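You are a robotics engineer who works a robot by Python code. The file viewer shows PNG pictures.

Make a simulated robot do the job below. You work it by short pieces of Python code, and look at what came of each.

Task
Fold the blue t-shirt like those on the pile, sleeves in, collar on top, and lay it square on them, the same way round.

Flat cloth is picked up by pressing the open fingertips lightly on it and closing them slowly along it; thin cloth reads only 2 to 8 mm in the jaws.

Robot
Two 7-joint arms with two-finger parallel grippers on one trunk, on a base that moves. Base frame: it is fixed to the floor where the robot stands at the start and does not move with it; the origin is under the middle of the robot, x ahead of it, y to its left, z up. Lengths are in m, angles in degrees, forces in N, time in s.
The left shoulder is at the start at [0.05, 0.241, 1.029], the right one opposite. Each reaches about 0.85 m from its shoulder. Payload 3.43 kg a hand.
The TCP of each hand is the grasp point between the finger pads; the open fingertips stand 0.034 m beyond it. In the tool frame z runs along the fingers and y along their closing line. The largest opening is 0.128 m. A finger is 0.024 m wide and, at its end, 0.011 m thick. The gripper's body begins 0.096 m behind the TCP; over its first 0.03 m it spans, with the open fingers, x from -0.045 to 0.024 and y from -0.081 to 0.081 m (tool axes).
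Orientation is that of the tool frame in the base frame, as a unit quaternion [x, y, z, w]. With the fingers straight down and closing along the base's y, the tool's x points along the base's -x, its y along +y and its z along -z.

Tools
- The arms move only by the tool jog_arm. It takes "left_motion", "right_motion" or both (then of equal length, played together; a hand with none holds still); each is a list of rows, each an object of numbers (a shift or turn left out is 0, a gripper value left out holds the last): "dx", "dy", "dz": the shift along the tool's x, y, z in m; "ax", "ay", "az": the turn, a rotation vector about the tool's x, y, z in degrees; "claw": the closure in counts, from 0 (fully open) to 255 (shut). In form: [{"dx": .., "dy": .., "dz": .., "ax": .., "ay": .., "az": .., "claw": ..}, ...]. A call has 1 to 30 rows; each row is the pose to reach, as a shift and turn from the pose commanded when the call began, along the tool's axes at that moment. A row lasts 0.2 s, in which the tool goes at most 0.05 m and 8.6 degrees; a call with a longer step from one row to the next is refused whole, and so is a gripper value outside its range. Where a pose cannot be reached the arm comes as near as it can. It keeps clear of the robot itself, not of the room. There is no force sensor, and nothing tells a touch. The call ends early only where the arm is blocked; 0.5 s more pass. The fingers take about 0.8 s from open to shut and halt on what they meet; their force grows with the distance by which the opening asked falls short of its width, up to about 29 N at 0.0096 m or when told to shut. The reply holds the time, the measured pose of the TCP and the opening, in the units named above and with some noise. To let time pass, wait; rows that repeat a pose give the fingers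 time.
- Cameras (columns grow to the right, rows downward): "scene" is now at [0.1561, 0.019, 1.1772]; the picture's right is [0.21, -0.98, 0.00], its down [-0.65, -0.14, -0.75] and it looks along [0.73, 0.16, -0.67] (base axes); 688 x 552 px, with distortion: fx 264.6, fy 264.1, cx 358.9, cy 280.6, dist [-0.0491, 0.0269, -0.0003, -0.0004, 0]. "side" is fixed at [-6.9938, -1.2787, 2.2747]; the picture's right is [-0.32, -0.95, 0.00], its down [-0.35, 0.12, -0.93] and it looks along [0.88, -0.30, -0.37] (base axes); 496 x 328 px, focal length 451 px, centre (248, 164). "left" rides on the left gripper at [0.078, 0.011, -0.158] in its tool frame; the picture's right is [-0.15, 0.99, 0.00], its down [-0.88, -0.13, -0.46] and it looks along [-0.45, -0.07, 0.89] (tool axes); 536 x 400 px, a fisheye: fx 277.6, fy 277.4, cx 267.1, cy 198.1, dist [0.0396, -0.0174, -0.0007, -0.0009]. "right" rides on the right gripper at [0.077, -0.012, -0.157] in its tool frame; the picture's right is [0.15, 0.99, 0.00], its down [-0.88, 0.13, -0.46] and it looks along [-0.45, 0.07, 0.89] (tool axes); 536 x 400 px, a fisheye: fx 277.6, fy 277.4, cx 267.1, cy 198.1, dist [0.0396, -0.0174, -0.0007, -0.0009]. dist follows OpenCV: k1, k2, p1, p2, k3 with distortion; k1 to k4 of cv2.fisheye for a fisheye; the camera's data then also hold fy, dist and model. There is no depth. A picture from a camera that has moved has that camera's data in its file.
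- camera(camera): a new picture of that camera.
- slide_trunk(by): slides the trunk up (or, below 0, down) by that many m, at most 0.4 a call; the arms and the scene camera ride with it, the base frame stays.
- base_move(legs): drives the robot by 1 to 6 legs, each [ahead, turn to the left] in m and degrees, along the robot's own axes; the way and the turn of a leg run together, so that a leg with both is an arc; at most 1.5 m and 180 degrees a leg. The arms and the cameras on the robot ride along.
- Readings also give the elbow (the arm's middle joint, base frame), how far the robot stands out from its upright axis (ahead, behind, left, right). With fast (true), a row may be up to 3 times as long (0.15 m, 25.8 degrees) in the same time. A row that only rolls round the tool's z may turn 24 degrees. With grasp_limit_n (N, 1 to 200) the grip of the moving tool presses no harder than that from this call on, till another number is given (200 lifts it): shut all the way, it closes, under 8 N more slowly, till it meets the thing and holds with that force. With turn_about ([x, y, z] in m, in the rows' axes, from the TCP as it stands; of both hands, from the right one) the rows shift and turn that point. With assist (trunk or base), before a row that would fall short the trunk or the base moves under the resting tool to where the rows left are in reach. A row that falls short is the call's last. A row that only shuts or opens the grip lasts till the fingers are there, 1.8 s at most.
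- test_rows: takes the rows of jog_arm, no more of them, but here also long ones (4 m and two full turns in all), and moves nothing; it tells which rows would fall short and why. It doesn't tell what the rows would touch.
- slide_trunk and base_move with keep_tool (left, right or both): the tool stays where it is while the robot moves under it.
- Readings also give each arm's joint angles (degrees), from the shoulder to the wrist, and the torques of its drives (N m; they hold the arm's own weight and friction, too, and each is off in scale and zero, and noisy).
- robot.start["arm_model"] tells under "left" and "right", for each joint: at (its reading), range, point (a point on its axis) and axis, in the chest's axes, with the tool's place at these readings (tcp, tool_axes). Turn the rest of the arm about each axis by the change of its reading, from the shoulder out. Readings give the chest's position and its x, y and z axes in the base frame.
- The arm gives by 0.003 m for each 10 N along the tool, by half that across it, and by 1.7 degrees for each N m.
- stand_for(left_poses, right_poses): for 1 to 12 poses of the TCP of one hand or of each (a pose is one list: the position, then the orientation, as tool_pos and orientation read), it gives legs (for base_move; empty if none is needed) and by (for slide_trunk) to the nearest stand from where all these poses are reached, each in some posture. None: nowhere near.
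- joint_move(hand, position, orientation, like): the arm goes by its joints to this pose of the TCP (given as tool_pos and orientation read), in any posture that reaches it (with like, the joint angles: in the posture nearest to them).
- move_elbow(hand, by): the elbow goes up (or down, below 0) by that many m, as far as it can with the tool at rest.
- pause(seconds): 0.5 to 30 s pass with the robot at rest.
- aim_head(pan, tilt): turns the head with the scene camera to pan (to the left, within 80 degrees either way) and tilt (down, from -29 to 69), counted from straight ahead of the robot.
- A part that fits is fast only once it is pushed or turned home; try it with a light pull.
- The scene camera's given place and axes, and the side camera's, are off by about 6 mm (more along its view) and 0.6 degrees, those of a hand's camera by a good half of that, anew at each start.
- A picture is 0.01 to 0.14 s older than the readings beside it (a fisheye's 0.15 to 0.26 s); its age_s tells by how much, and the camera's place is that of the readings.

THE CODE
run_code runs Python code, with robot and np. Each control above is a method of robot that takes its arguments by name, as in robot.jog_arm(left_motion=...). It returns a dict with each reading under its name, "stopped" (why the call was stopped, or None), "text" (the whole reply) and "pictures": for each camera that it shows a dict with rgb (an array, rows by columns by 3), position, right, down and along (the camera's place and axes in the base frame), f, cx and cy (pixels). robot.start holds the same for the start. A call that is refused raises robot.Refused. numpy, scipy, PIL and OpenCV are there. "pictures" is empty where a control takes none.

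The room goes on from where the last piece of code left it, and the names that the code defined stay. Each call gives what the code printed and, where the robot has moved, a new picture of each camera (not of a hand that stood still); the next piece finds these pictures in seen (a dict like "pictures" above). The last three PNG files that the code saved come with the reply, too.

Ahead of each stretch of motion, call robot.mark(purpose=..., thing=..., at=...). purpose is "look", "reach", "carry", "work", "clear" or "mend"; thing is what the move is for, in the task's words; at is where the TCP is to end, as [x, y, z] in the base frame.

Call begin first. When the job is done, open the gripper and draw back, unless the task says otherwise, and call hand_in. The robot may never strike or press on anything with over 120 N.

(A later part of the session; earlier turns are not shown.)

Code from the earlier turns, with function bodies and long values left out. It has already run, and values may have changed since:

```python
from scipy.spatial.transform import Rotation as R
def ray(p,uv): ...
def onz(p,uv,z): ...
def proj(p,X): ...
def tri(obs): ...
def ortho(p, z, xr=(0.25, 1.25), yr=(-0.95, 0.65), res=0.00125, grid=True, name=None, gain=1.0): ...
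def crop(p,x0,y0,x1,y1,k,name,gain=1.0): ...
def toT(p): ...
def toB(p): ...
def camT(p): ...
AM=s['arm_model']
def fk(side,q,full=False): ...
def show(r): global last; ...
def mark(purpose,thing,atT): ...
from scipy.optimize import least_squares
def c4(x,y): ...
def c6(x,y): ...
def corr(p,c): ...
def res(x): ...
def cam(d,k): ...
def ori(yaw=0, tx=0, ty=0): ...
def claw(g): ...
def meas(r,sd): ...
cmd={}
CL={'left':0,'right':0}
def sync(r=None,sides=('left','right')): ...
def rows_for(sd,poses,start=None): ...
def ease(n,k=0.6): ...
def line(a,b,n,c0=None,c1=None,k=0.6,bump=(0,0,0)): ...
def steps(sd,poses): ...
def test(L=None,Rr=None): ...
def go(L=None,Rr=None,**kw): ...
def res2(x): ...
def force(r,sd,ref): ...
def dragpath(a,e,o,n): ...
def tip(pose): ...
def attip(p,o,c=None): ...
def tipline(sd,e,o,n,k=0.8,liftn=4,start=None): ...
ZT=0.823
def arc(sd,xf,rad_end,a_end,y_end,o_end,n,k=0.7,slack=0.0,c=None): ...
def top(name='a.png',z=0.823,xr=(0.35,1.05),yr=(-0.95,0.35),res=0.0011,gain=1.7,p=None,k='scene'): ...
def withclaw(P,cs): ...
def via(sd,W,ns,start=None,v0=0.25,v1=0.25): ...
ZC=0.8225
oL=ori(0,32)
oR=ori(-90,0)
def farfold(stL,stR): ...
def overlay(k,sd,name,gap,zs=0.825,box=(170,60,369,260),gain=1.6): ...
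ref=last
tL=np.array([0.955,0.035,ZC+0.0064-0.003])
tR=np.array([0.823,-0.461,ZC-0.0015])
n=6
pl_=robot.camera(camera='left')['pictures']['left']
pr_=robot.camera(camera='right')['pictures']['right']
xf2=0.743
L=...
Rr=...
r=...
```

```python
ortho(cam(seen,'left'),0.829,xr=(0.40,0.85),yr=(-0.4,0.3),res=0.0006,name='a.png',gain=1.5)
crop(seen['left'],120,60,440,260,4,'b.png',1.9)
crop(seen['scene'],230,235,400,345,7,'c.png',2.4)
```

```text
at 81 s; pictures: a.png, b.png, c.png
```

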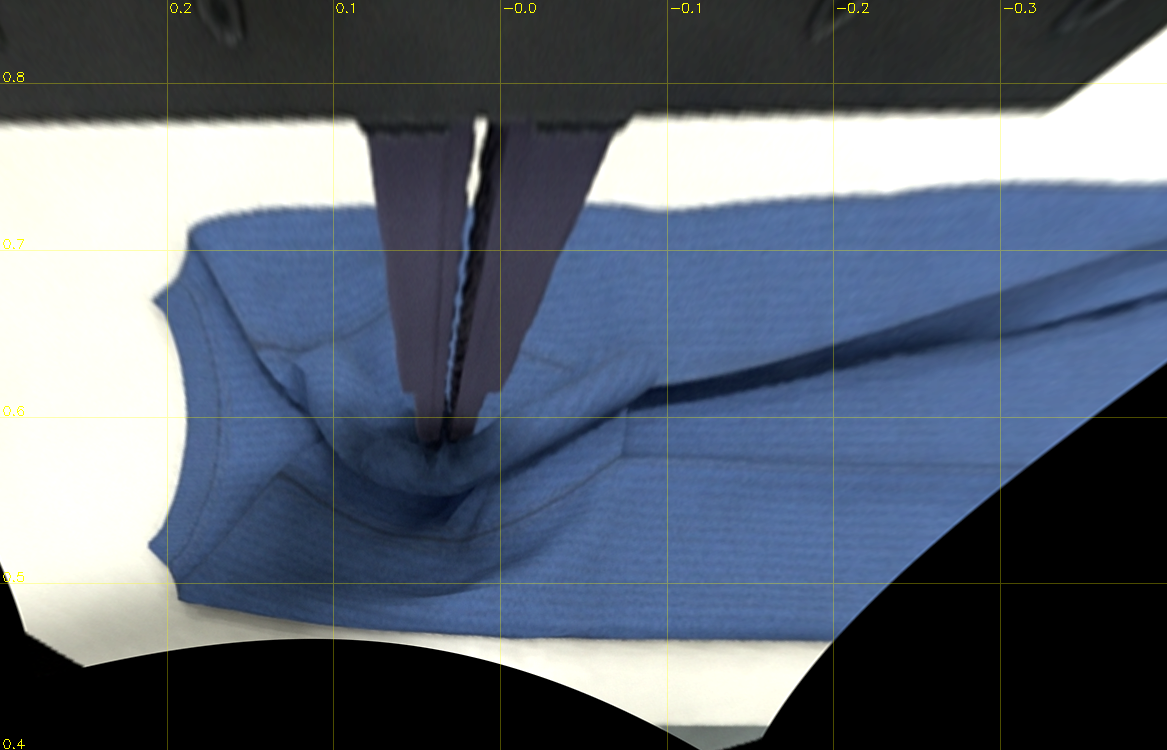

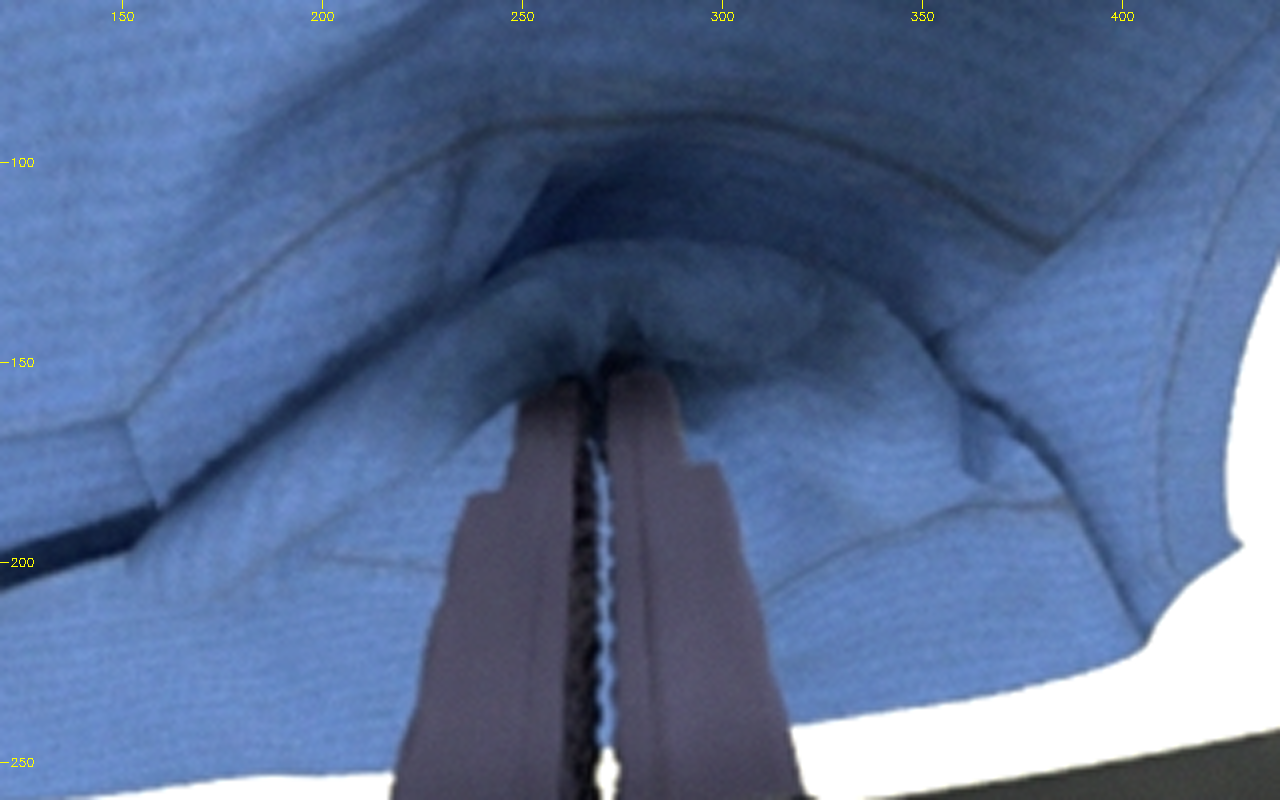

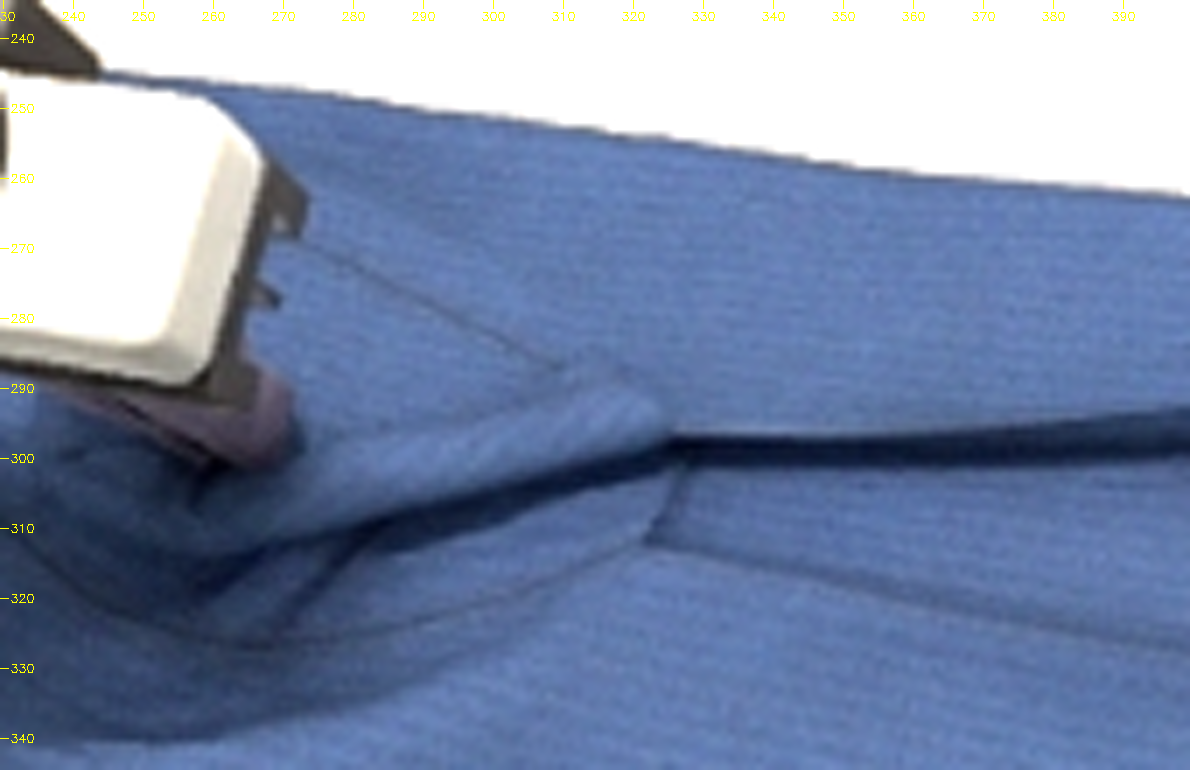

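```python
L=via('left',[([0.665,0.037,ZT+0.135],ori(0,30)),([0.785,0.038,ZT+0.185],ori(0,45)),([0.728,0.038,ZT+0.146],ori(0,44)),([0.668,0.037,ZT+0.090],ori(0,36)),([0.618,0.036,ZT+0.048],ori(0,28)),([0.580,0.036,ZT+0.040],ori(0,20))],[5,6,4,4,4,3])
if test(L):
    mark('mend','blue t-shirt, far sleeve fold',L[-1][0])
    r=go(L)
    p=top(xr=(0.35,1.05),yr=(-0.65,0.35),res=0.0009)
    top('b.png',0.829,xr=(0.40,0.85),yr=(-0.4,0.3),res=0.0006,k='left',gain=1.5)
```

```text
L 26 (np.float64(0.0305), np.float64(2.7))
every row is in reach
t 86.8 stopped None
left T [0.5698 0.0359 0.8957] z [ 0.344 -0.005 -0.939] y [ 0.001  1.    -0.005] gap 0.0035 elbowT [0.378 0.306 1.194]
   q [110.9, 64.0, -121.1, 138.2, -113.2, 69.7, -102.2] tau [8.31, -2.03, 4.96, 0.72, -0.29, 0.08, 0.12]
right T [ 0.6615 -0.4614  0.8726] z [ 0.679 -0.002 -0.734] y [ 0.734 -0.003  0.679] gap 0.0038 elbowT [ 0.393 -0.717  1.161]
   q [97.7, 63.3, -123.1, 132.3, -152.6, 62.0, 2.1] tau [6.79, -1.97, 7.94, 0.82, -0.71, -0.07, 0.07]
baseT [ 0.19 -0.21] 0.4 chest z 1.1495 out [0.506, 0.28, 0.576, 0.578] head [9.9, 54.0]
EXTRA {"left joints allow a turn about the tool's z of": [70.0, -280.0]}
  err left [ 1.5 -0.1  0.8] [-0.26 -0.1  -0.05]
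  err right [-0.3 -0.4  0.7] [ 0.05  0.23 -0.2 ]
at 87 s; pictures: scene, left, side, a.png, b.png
```

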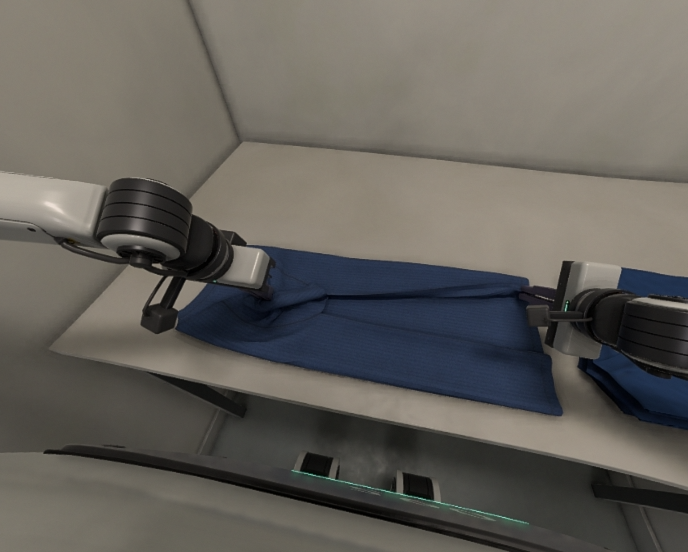

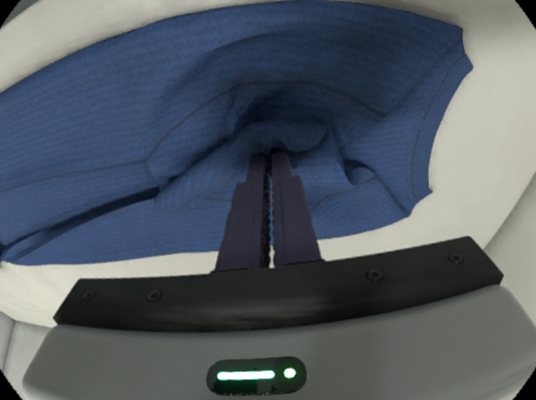

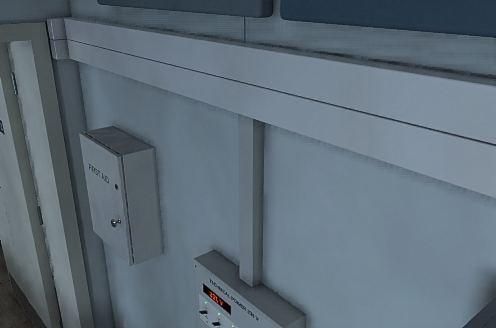

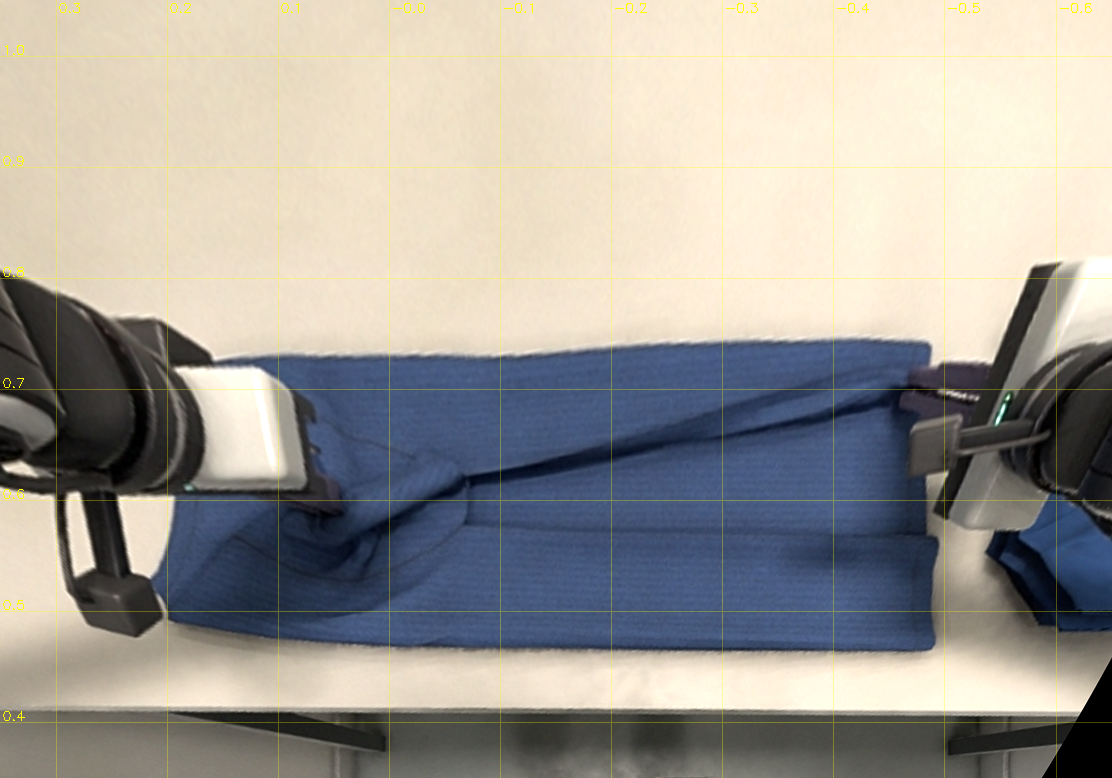

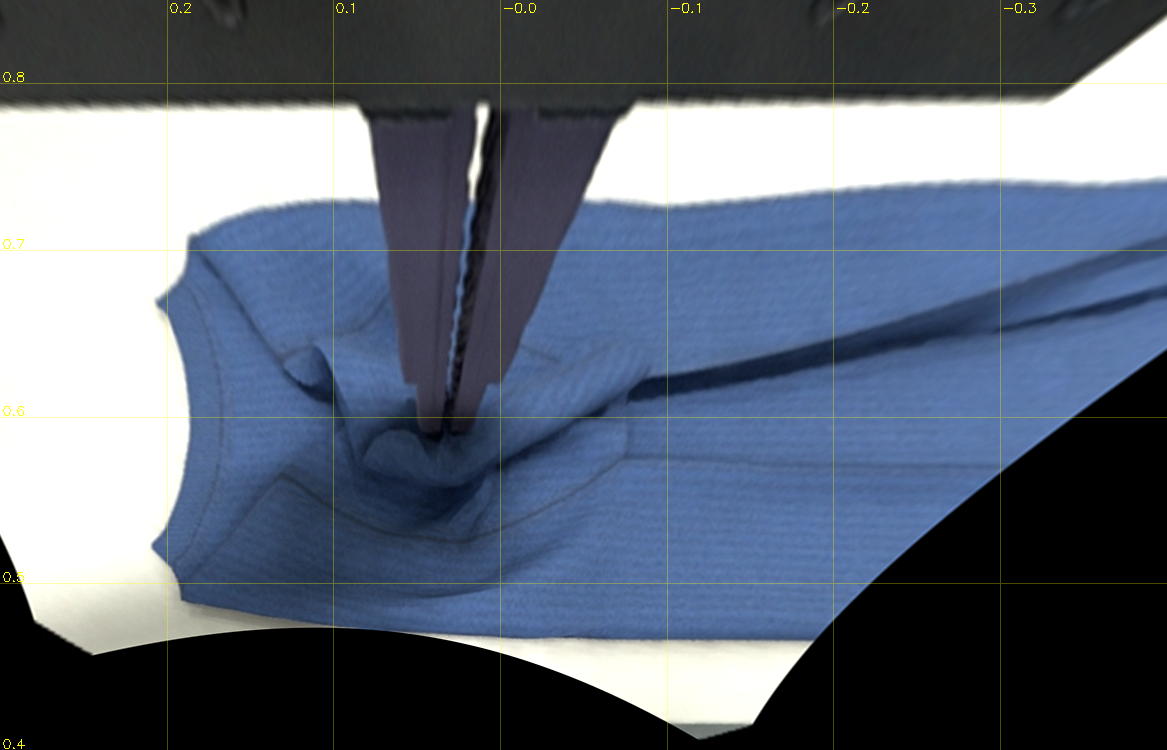

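```python
tl=tip(cmd['left']); tr=tip(cmd['right'])
L=[attip(tl+[-0.001*i,0,0.0005*i],cmd['left'][1],claw(0.035)) for i in(1,2,3,4)]
Rr=[attip(tr+[-0.001*i,0,0.0005*i],cmd['right'][1],claw(0.028)) for i in(1,2,3,4)]
L+=via('left',[(tl+[-0.012,0,0.03],ori(0,14)),(tl+[0.0,0.0,0.075],ori(0,0))],[3,4],start=L[-1][:2])
Rr+=via('right',[(tr+[-0.03,0,0.022],ori(-90,33)),(tr+[-0.04,0,0.07],ori(-90,8))],[3,4],start=Rr[-1][:2])
if test(L,Rr):
    mark('clear','blue t-shirt, far side',L[-1][0])
    r=go(L,Rr)
    p=top(xr=(0.35,1.05),yr=(-0.65,0.35),res=0.0009)
    top('b.png',0.833,xr=(0.40,0.85),yr=(-0.4,0.3),res=0.0006,k='left',gain=1.5)
```

```text
L 11 (np.float64(0.0155), np.float64(3.5))
R 11 (np.float64(0.0165), np.float64(6.3))
every row is in reach
t 89.9 stopped None
left T [0.5788 0.037  0.9714] z [ 0.002 -0.002 -1.   ] y [ 0.004  1.    -0.002] gap 0.0355 elbowT [0.405 0.278 1.234]
   q [118.9, 55.5, -113.1, 117.6, -75.2, 83.7, -122.6] tau [11.12, -1.77, 5.74, -1.28, -0.05, -0.04, 0.11]
right T [ 0.6398 -0.4623  0.9506] z [ 0.138 -0.    -0.99 ] y [0.99  0.    0.138] gap 0.0281 elbowT [ 0.42  -0.691  1.227]
   q [115.8, 54.9, -115.0, 112.8, -84.4, 76.8, -34.4] tau [8.64, -2.7, 8.86, -2.03, -0.29, -0.2, 0.11]
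baseT [ 0.19 -0.21] 0.4 chest z 1.1502 out [0.502, 0.28, 0.554, 0.554] head [9.9, 54.0]
EXTRA {"left joints allow a turn about the tool's z of": [50.0, -300.0], "right joints allow a turn about the tool's z of": [210.0, -130.0]}
  err left [-1.2  1.  -0.6] [-0.13 -0.09 -0.21]
  err right [-0.5 -1.3 -0.1] [-0.01  0.08  0.01]
at 90 s; pictures: scene, right, left, side, a.png, b.png
```

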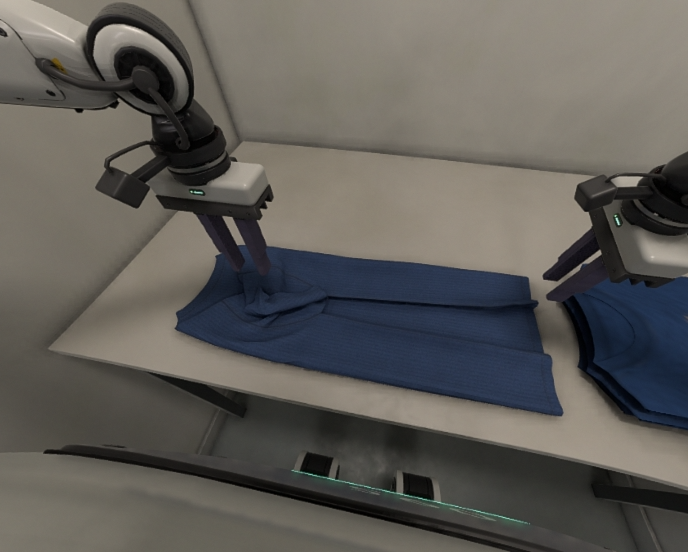

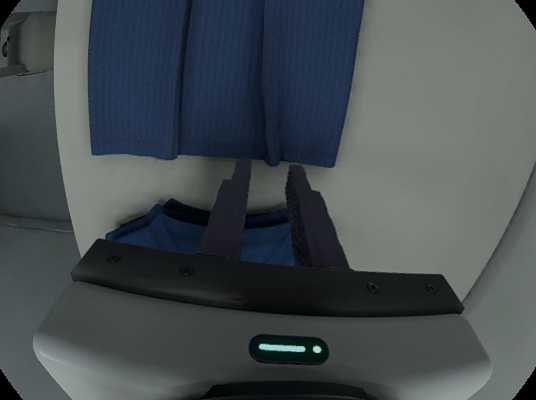

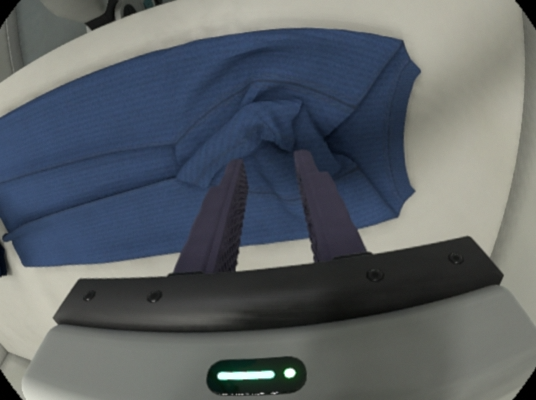

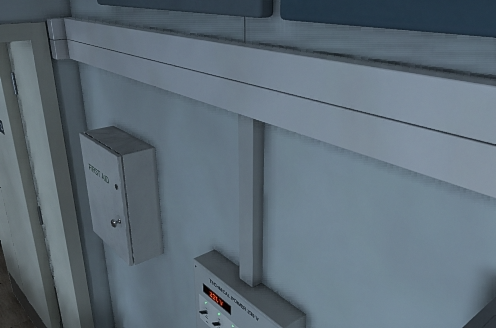

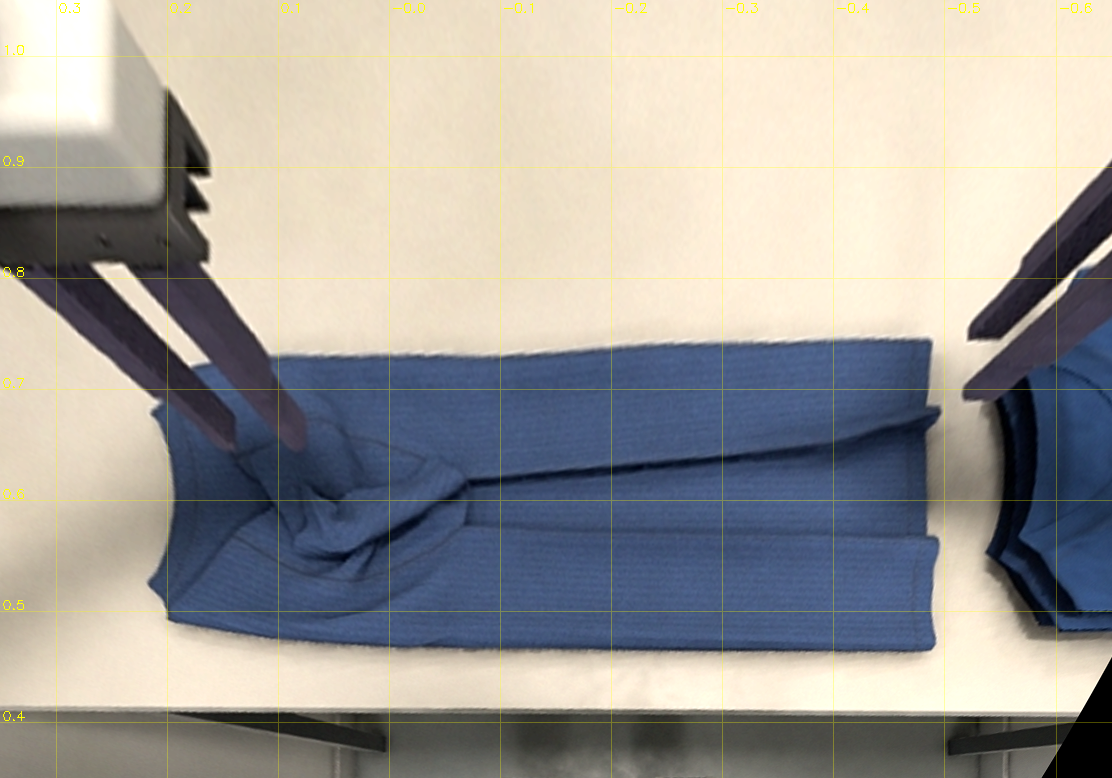

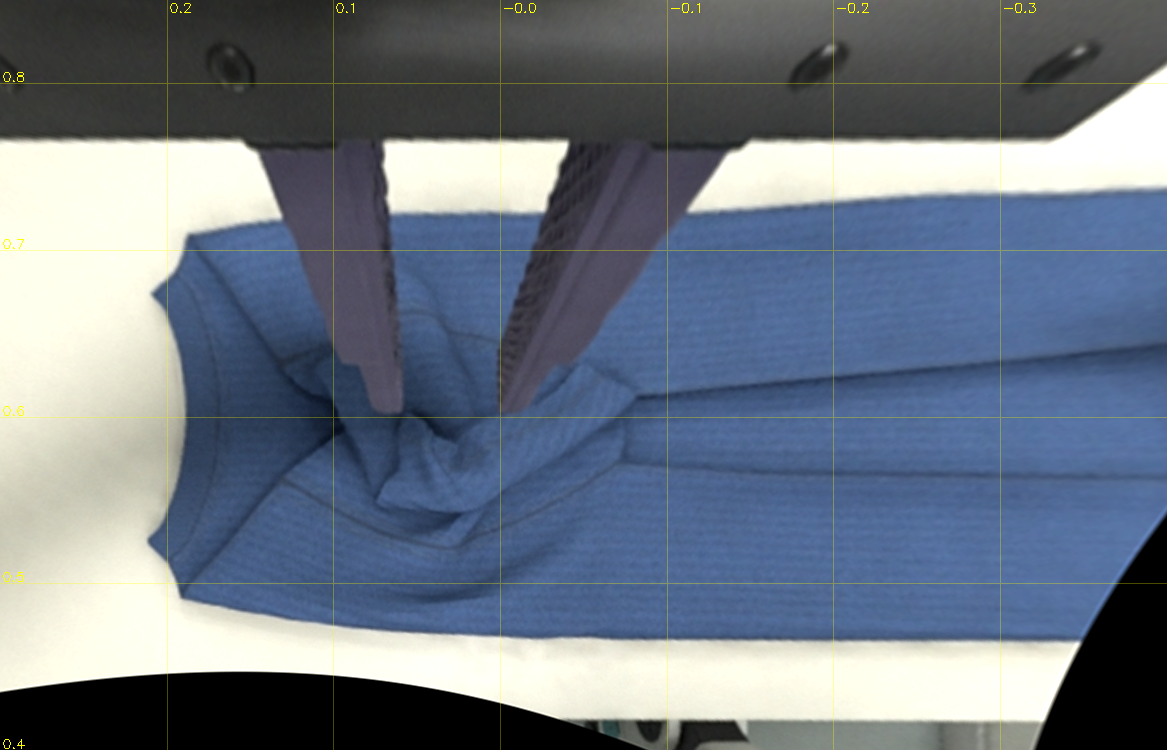

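```python
P5={k:cam(seen,k) for k in('scene','left','right')}
crop(seen['left'],165,75,364,215,6,'a.png',1.9)
crop(seen['scene'],215,255,345,340,9,'b.png',2.6)
crop(seen['right'],230,70,360,190,7,'c.png',2.6)
```

```text
at 90 s; pictures: a.png, b.png, c.png
```

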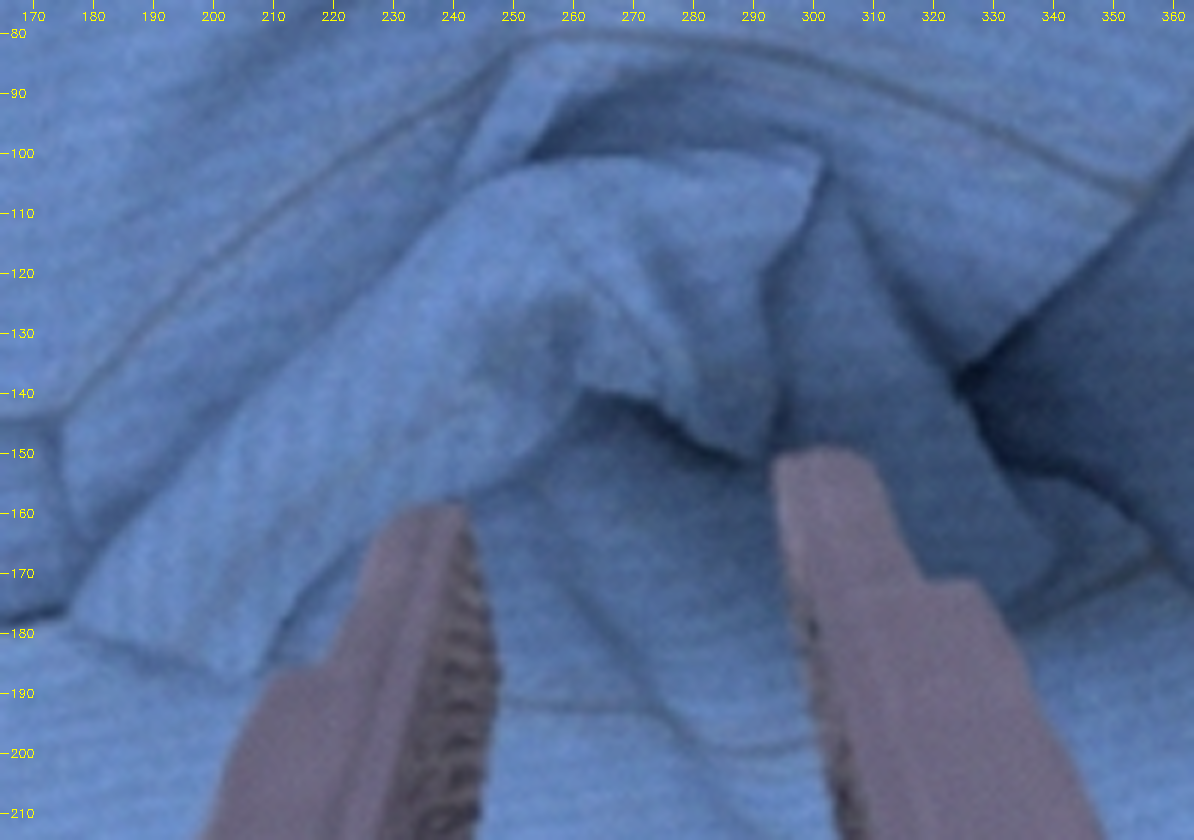

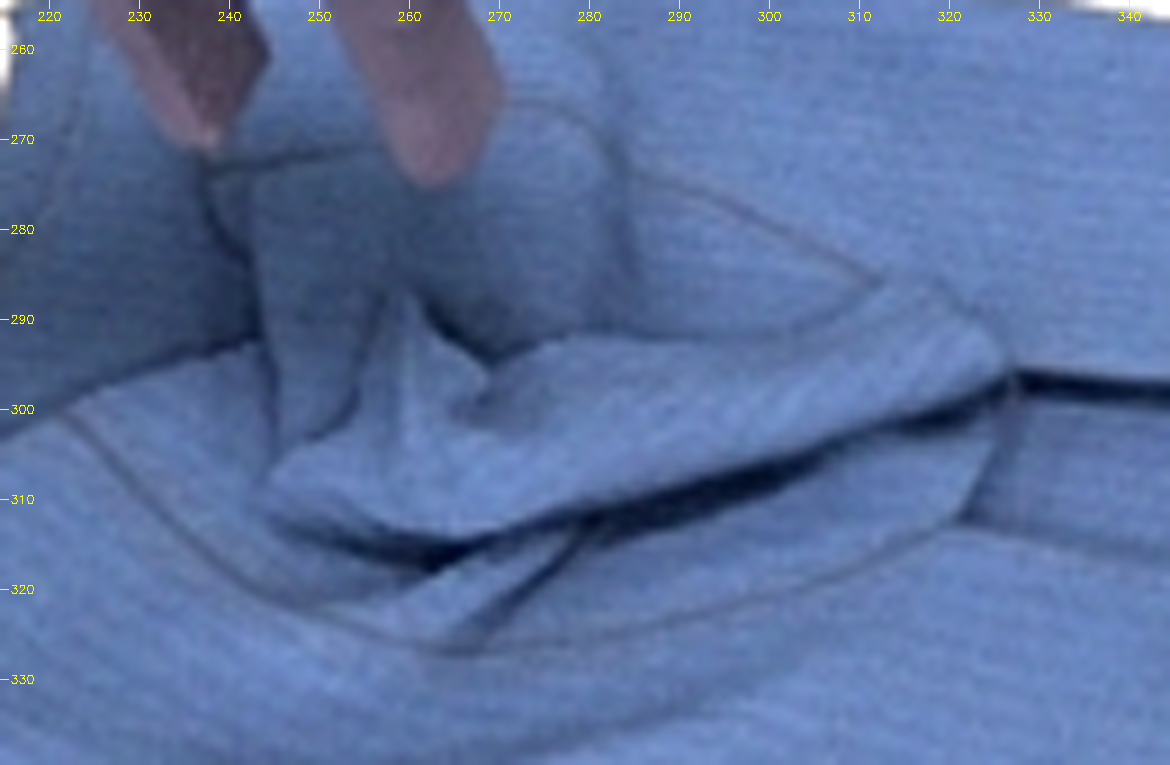

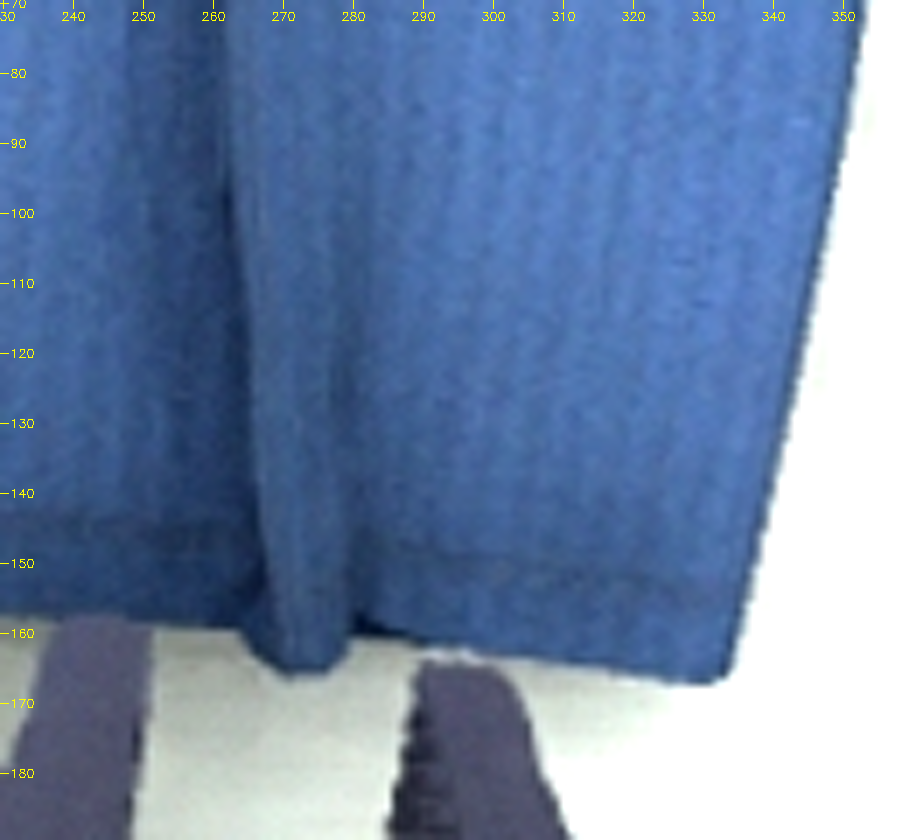

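```python
for n,a,b in[('tip',(259.5,286),(291,153)),('notch',(267,299),(261,139.5)),('crease top',(244,308),(302,101)),('inner corner',(316,284),(204,188)),('armpit',(327,296),(175.5,178)),('near arm',(321,312),(175,143)),('near shoulder',(221.5,300),(356,107)),('far shoulder',(237,273.5),(359,168))]:
    print(n,*[np.round(v,4) for v in tri([(P5['scene'],a),(P5['left'],b)])])
print(tri([(P5['scene'],(538,302)),(P5['right'],(273,165))]))
crop(seen['scene'],480,260,580,380,7,'a.png',2.6)
```

```text
tip [0.5953 0.0559 0.8586] [0.001 0.001]
notch [0.5739 0.0297 0.8574] [0.0045 0.0045]
crease top [0.5481 0.0733 0.8451] [0.0008 0.0008]
inner corner [ 0.6272 -0.0466  0.8456] [0.0003 0.0003]
armpit [ 0.6071 -0.0758  0.8447] [0.0026 0.0026]
near arm [ 0.5723 -0.0704  0.8345] [0.0006 0.0006]
near shoulder [0.5618 0.1313 0.8357] [0.0005 0.0005]
far shoulder [0.6341 0.134  0.8305] [0.0004 0.0004]
(array([ 0.65970029, -0.47637384,  0.85106238]), [0.0012, 0.0012])
at 90 s; pictures: a.png
```

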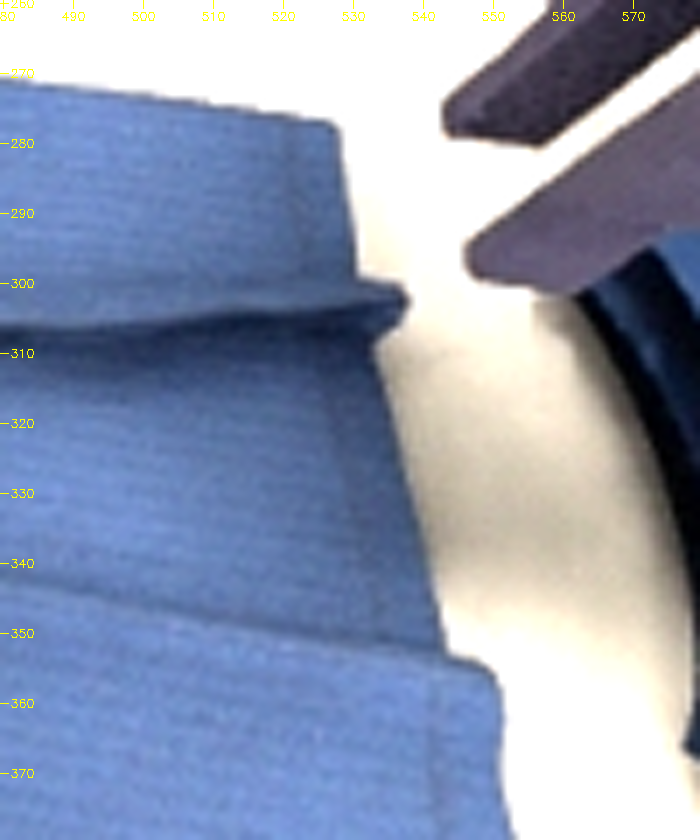

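```python
L=via('left',[([0.640,0.014,0.885],ori(0,0)),([0.642,0.010,0.848],ori(0,0)),([0.580,0.012,0.846],ori(0,0)),([0.525,0.010,0.845],ori(0,-3)),([0.488,0.006,0.849],ori(0,-6)),([0.490,-0.01,0.90],ori(15,-8)),([0.60,-0.20,0.96],ori(105,-18))],[4,3,4,3,3,3,10])
Rr=via('right',[([0.705,-0.43,0.88],ori(-90,0)),([0.705,-0.425,0.839],ori(-90,0)),([0.660,-0.44,0.837],ori(-90,0)),([0.630,-0.452,0.836],ori(-90,0)),([0.605,-0.455,0.838],ori(-90,0)),([0.585,-0.455,0.89],ori(-75,0)),([0.56,-0.50,0.96],ori(0,0))],[4,3,4,3,3,3,10])
Rr=withclaw(Rr,[245])
L,Rr=L[:20],Rr[:20]
if test(L,Rr):
    mark('mend','blue t-shirt, smooth the far sleeve and hem',L[-4][0])
    r=go(L,Rr)
    p=top(xr=(0.35,1.05),yr=(-0.65,0.35),res=0.0009)
    top('b.png',0.833,xr=(0.40,0.85),yr=(-0.4,0.3),res=0.0006,k='left',gain=1.5)
```

```text
L 20 (np.float64(0.0263), np.float64(5.0))
R 20 (np.float64(0.0255), np.float64(5.0))
every row is in reach
t 94.3 stopped None
left T [ 0.4949 -0.0094  0.9339] z [-0.14   0.002 -0.99 ] y [-0.253  0.967  0.038] gap 0.0355 elbowT [0.425 0.267 1.232]
   q [115.5, 51.3, -114.5, 129.5, -72.6, 79.5, -93.4] tau [9.29, -0.97, 5.1, -0.84, 0.09, 0.01, 0.02]
right T [ 0.5846 -0.4555  0.9239] z [ 0.001 -0.001 -1.   ] y [0.965 0.262 0.001] gap 0.005 elbowT [ 0.414 -0.693  1.22 ]
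   q [114.0, 56.3, -116.6, 118.5, -81.5, 78.4, -46.4] tau [7.38, -3.43, 8.32, -2.05, -0.04, -0.07, 0.03]
baseT [ 0.19 -0.21] 0.4 chest z 1.1502 out [0.465, 0.28, 0.539, 0.558] head [9.9, 54.0]
EXTRA {"left joints allow a turn about the tool's z of": [80.0, -270.0], "right joints allow a turn about the tool's z of": [220.0, -120.0]}
  err left [0.2 0.6 0.2] [ 0.08  0.04 -0.2 ]
  err right [-0.4 -0.5 -0.1] [-0.09 -0.08  0.21]
at 94 s; pictures: scene, right, left, side, a.png, b.png
```

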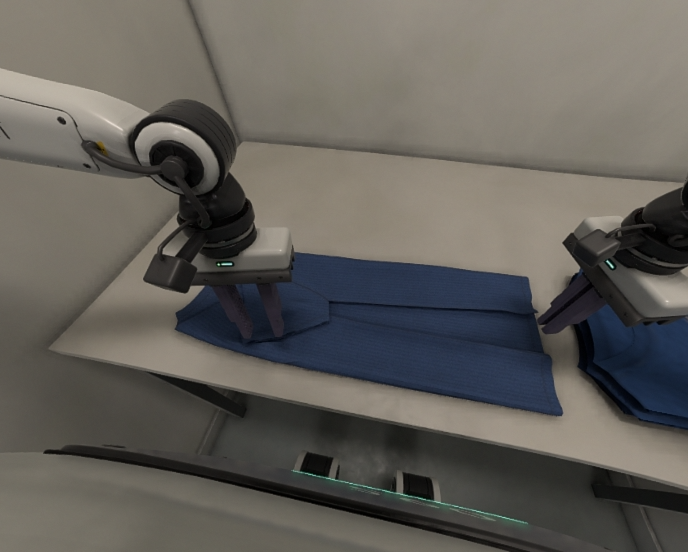

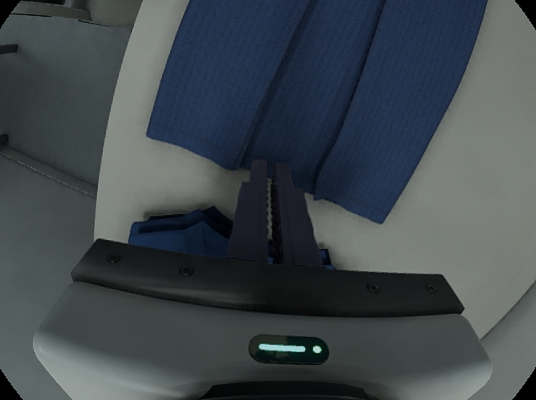

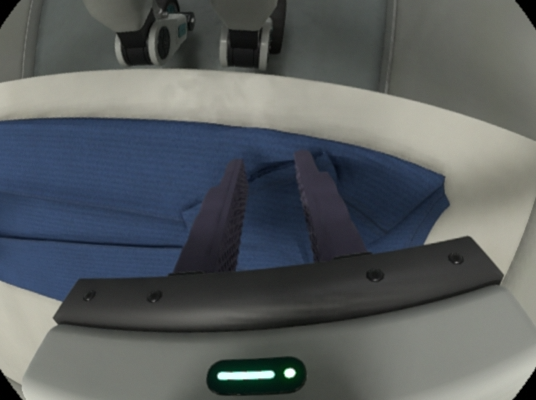

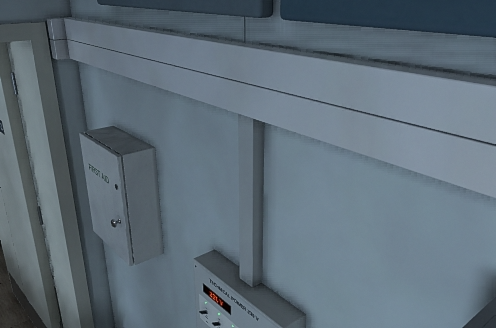

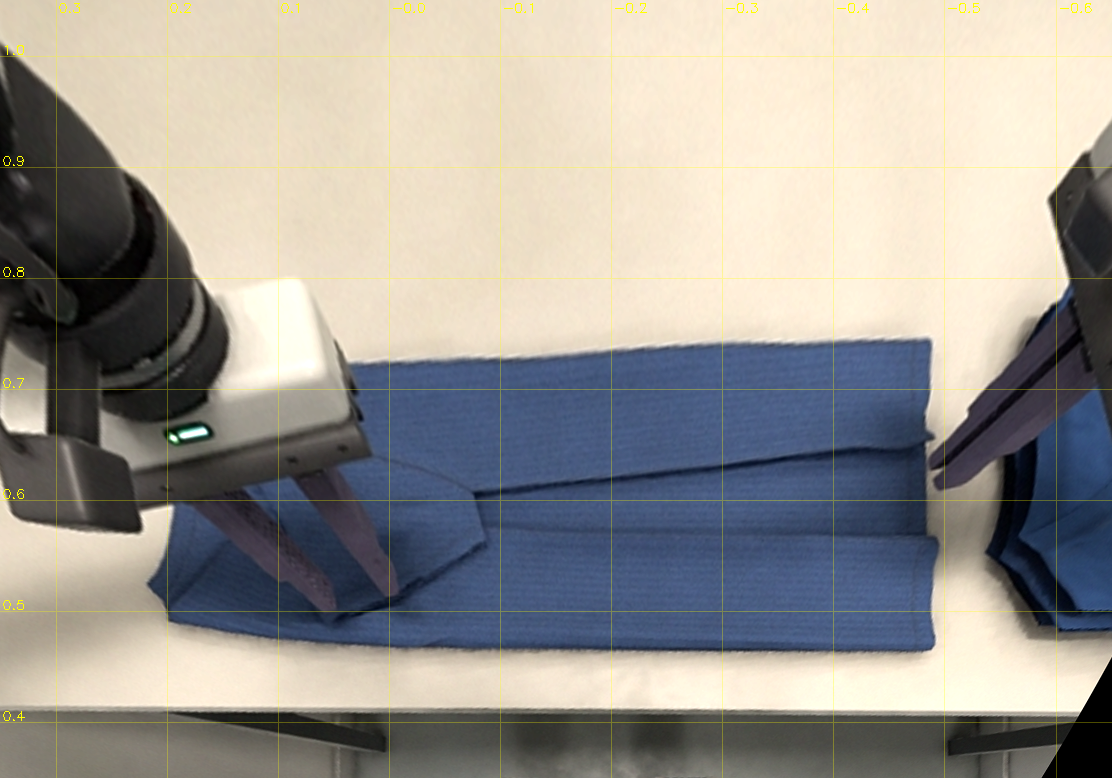

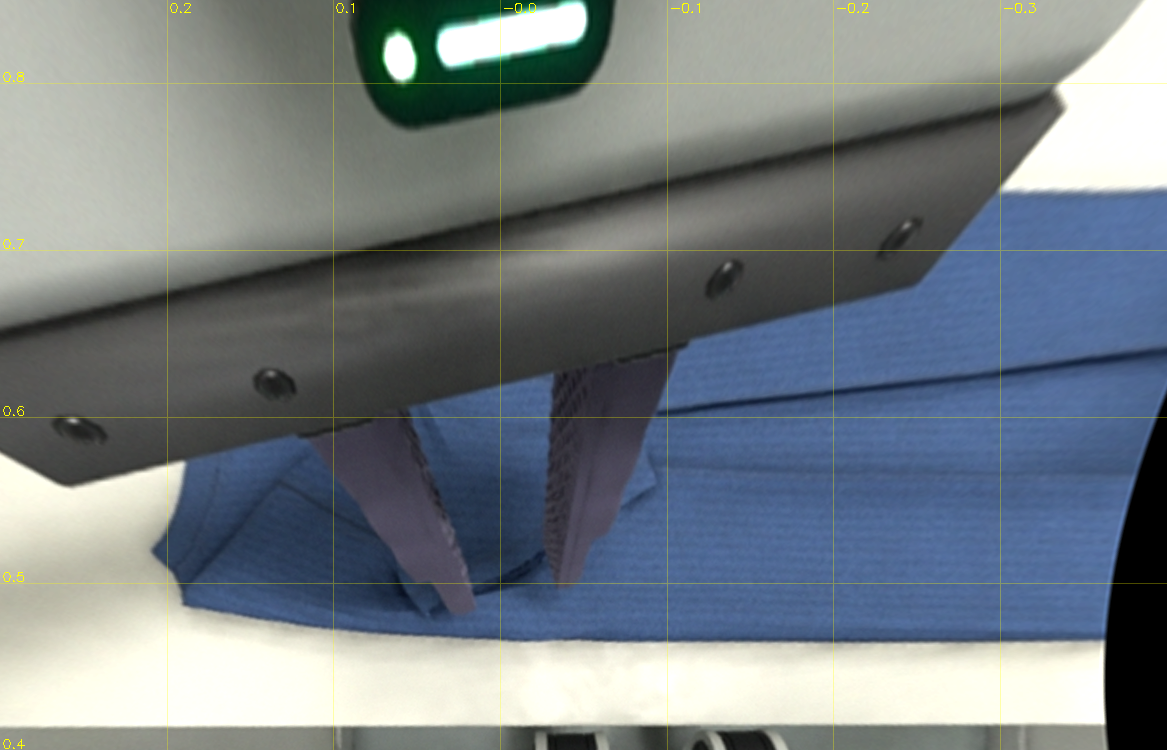

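```python
def ik(side,p,Rm,q0,iters=60,zel=None):
    m=AM[side]; lo=np.array([r[0] for r in m['range']]); hi=np.array([r[1] for r in m['range']])
    def f(q):
        t,Rt,P,A=fk(side,q,True)
        e=np.r_[(t-p)*100,R.from_matrix(Rt@Rm.T).as_rotvec()*20]
        mid=(lo+hi)/2; u=(q-mid)/((hi-lo)/2)
        return np.r_[e,0.03*u**5,(q-q0)*0.0003]
    so=least_squares(f,np.clip(q0,lo+.1,hi-.1),bounds=(lo,hi),max_nfev=iters)
    return so.x,np.linalg.norm(so.fun[:3])/100,np.degrees(np.linalg.norm(so.fun[3:6])/20)
def inrobot(pose,base,cz):
    Rb=R.from_euler('z',base[2],degrees=True)
    return Rb.inv().apply(np.array(pose[0])-[base[0],base[1],cz]),Rb.inv()*pose[1]
def baseT(r=None):
    r=r or last; c=toT(r['chest position']); a=toT(r['chest axes'][0])
    return np.array([c[0],c[1],np.degrees(np.arctan2(a[1],a[0]))]),c[2]
def asnow(pose,base,cz):
    p,o=inrobot(pose,base,cz); b,z=baseT(); Rb=R.from_euler('z',b[2],degrees=True)
    return (Rb.apply(p)+[b[0],b[1],z],Rb*o,None)
print(baseT())
Q={'left':np.array(last['left_joint angles']),'right':np.array(last['right_joint angles'])}
def chk(name,base,cz,pl,pr,q7=None):
    out=name+' h%d '%base[2]
    for i,(sd,ps) in enumerate((('left',pl),('right',pr))):
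        p,o=inrobot(ps,base,cz); q0=Q[sd].copy()
        if q7 is not None and q7[i] is not None: q0[6]=q7[i]
        q,e,a=ik(sd,p,o.as_matrix(),q0)
        t,Rt,P,A=fk(sd,q,True)
        if e<0.003: Q[sd]=q
        out+=' | %s err %.3f %.0f q %s W %.3f'%(sd[0],e,a,q.round(0).astype(int).tolist(),np.linalg.norm(P[5]-P[1]))
    print(out)
B=lambda h,x=0.19,y=-0.21:(x,y,h)
cz=1.15
for h in(-25,-30,-35): chk('hem',B(h),cz,attip([0.713,-0.468,ZC],ori(180)),attip([0.492,-0.468,ZC],ori(0)),(60,-130))
for cz in(1.15,1.22):
  print('cz',cz)
  for h in(-30,): 
    chk('apex',B(h),cz,attip([0.713,-0.44,ZC+0.33],ori(180)),attip([0.492,-0.44,ZC+0.33],ori(0)))
    chk('apex tilt',B(h),cz,attip([0.713,-0.44,ZC+0.33],ori(180,0,-25)),attip([0.492,-0.44,ZC+0.33],ori(0,0,-25)))
  for h in(-30,-15,0,8): chk('mid',B(h),cz,attip([0.713,-0.31,ZC+0.2],ori(180,0,-10)),attip([0.492,-0.31,ZC+0.2],ori(0,0,-10)))
  for h in(-15,0,8): chk('end',B(h),cz,attip([0.713,-0.14,ZC+0.03],ori(180,0,-10)),attip([0.492,-0.14,ZC+0.03],ori(0,0,-10)))
```

```text
(array([ 0.1859988 , -0.20786317,  0.47055554]), np.float64(1.1502))
hem h-25  | l err 0.000 0 q [89, -9, -105, 35, -78, 80, 68] W 0.593 | r err 0.000 0 q [97, 32, -109, 115, -91, 73, -123] W 0.364
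hem h-30  | l err 0.000 0 q [89, 3, -103, 49, -82, 80, 76] W 0.572 | r err 0.000 0 q [94, 26, -105, 110, -91, 76, -127] W 0.384
hem h-35  | l err 0.000 0 q [90, 12, -102, 59, -84, 80, 81] W 0.551 | r err 0.000 0 q [93, 20, -104, 105, -91, 77, -130] W 0.405
cz 1.15
apex h-30  | l err 0.000 0 q [119, -13, -101, 8, -68, 115, 53] W 0.611 | r err 0.000 0 q [130, 19, -90, 88, -52, 103, -136] W 0.467
apex tilt h-30  | l err 0.000 0 q [120, 24, -93, 68, -62, 84, 77] W 0.529 | r err 0.000 0 q [145, 3, -105, 88, -52, 103, -137] W 0.468
mid h-30  | l err 0.000 0 q [117, 41, -102, 92, -68, 85, 80] W 0.452 | r err 0.000 0 q [131, -6, -99, 95, -54, 85, -117] W 0.442
mid h-15  | l err 0.000 0 q [113, 18, -100, 73, -65, 84, 69] W 0.513 | r err 0.000 0 q [132, 8, -103, 107, -53, 85, -106] W 0.395
mid h0  | l err 0.000 0 q [110, -8, -97, 48, -63, 88, 55] W 0.574 | r err 0.000 0 q [134, 23, -105, 119, -53, 86, -94] W 0.343
mid h8  | l err 0.002 1 q [107, -23, -90, 29, -70, 93, 46] W 0.601 | r err 0.000 0 q [135, 32, -105, 126, -53, 88, -87] W 0.315
end h-15  | l err 0.000 0 q [92, 49, -99, 99, -85, 74, 64] W 0.426 | r err 0.000 0 q [88, -23, -94, 83, -91, 96, -88] W 0.482
end h0  | l err 0.000 0 q [90, 25, -96, 81, -83, 76, 55] W 0.490 | r err 0.000 0 q [95, -9, -99, 96, -84, 89, -76] W 0.439
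end h8  | l err 0.000 0 q [90, 12, -96, 69, -82, 77, 49] W 0.524 | r err 0.000 0 q [98, -1, -103, 103, -81, 85, -70] W 0.413
cz 1.22
apex h-30  | l err 0.000 0 q [114, 3, -98, 42, -68, 103, 70] W 0.584 | r err 0.000 0 q [123, 21, -91, 98, -58, 96, -132] W 0.430
apex tilt h-30  | l err 0.000 0 q [112, 29, -91, 78, -69, 78, 81] W 0.500 | r err 0.000 0 q [138, 3, -105, 97, -58, 97, -128] W 0.435
mid h-30  | l err 0.000 0 q [106, 43, -100, 97, -77, 80, 82] W 0.436 | r err 0.000 0 q [121, -7, -101, 99, -64, 81, -111] W 0.426
mid h-15  | l err 0.000 0 q [103, 20, -98, 78, -74, 80, 72] W 0.499 | r err 0.000 0 q [122, 7, -105, 112, -64, 80, -99] W 0.376
mid h0  | l err 0.000 0 q [101, -5, -96, 54, -72, 83, 59] W 0.561 | r err 0.000 0 q [123, 22, -107, 124, -65, 81, -87] W 0.322
mid h8  | l err 0.000 0 q [100, -21, -93, 36, -73, 86, 49] W 0.592 | r err 0.000 0 q [124, 31, -107, 131, -65, 83, -81] W 0.291
end h-15  | l err 0.000 0 q [85, 47, -102, 96, -90, 66, 63] W 0.437 | r err 0.000 0 q [77, -23, -99, 80, -101, 94, -90] W 0.492
end h0  | l err 0.000 0 q [83, 24, -98, 78, -88, 70, 54] W 0.499 | r err 0.000 0 q [82, -9, -102, 93, -96, 90, -77] W 0.449
end h8  | l err 0.000 0 q [82, 11, -96, 66, -88, 72, 47] W 0.533 | r err 0.000 0 q [86, -1, -105, 100, -94, 86, -70] W 0.424
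at 94 s; pictures: none, as the robot has not moved
```

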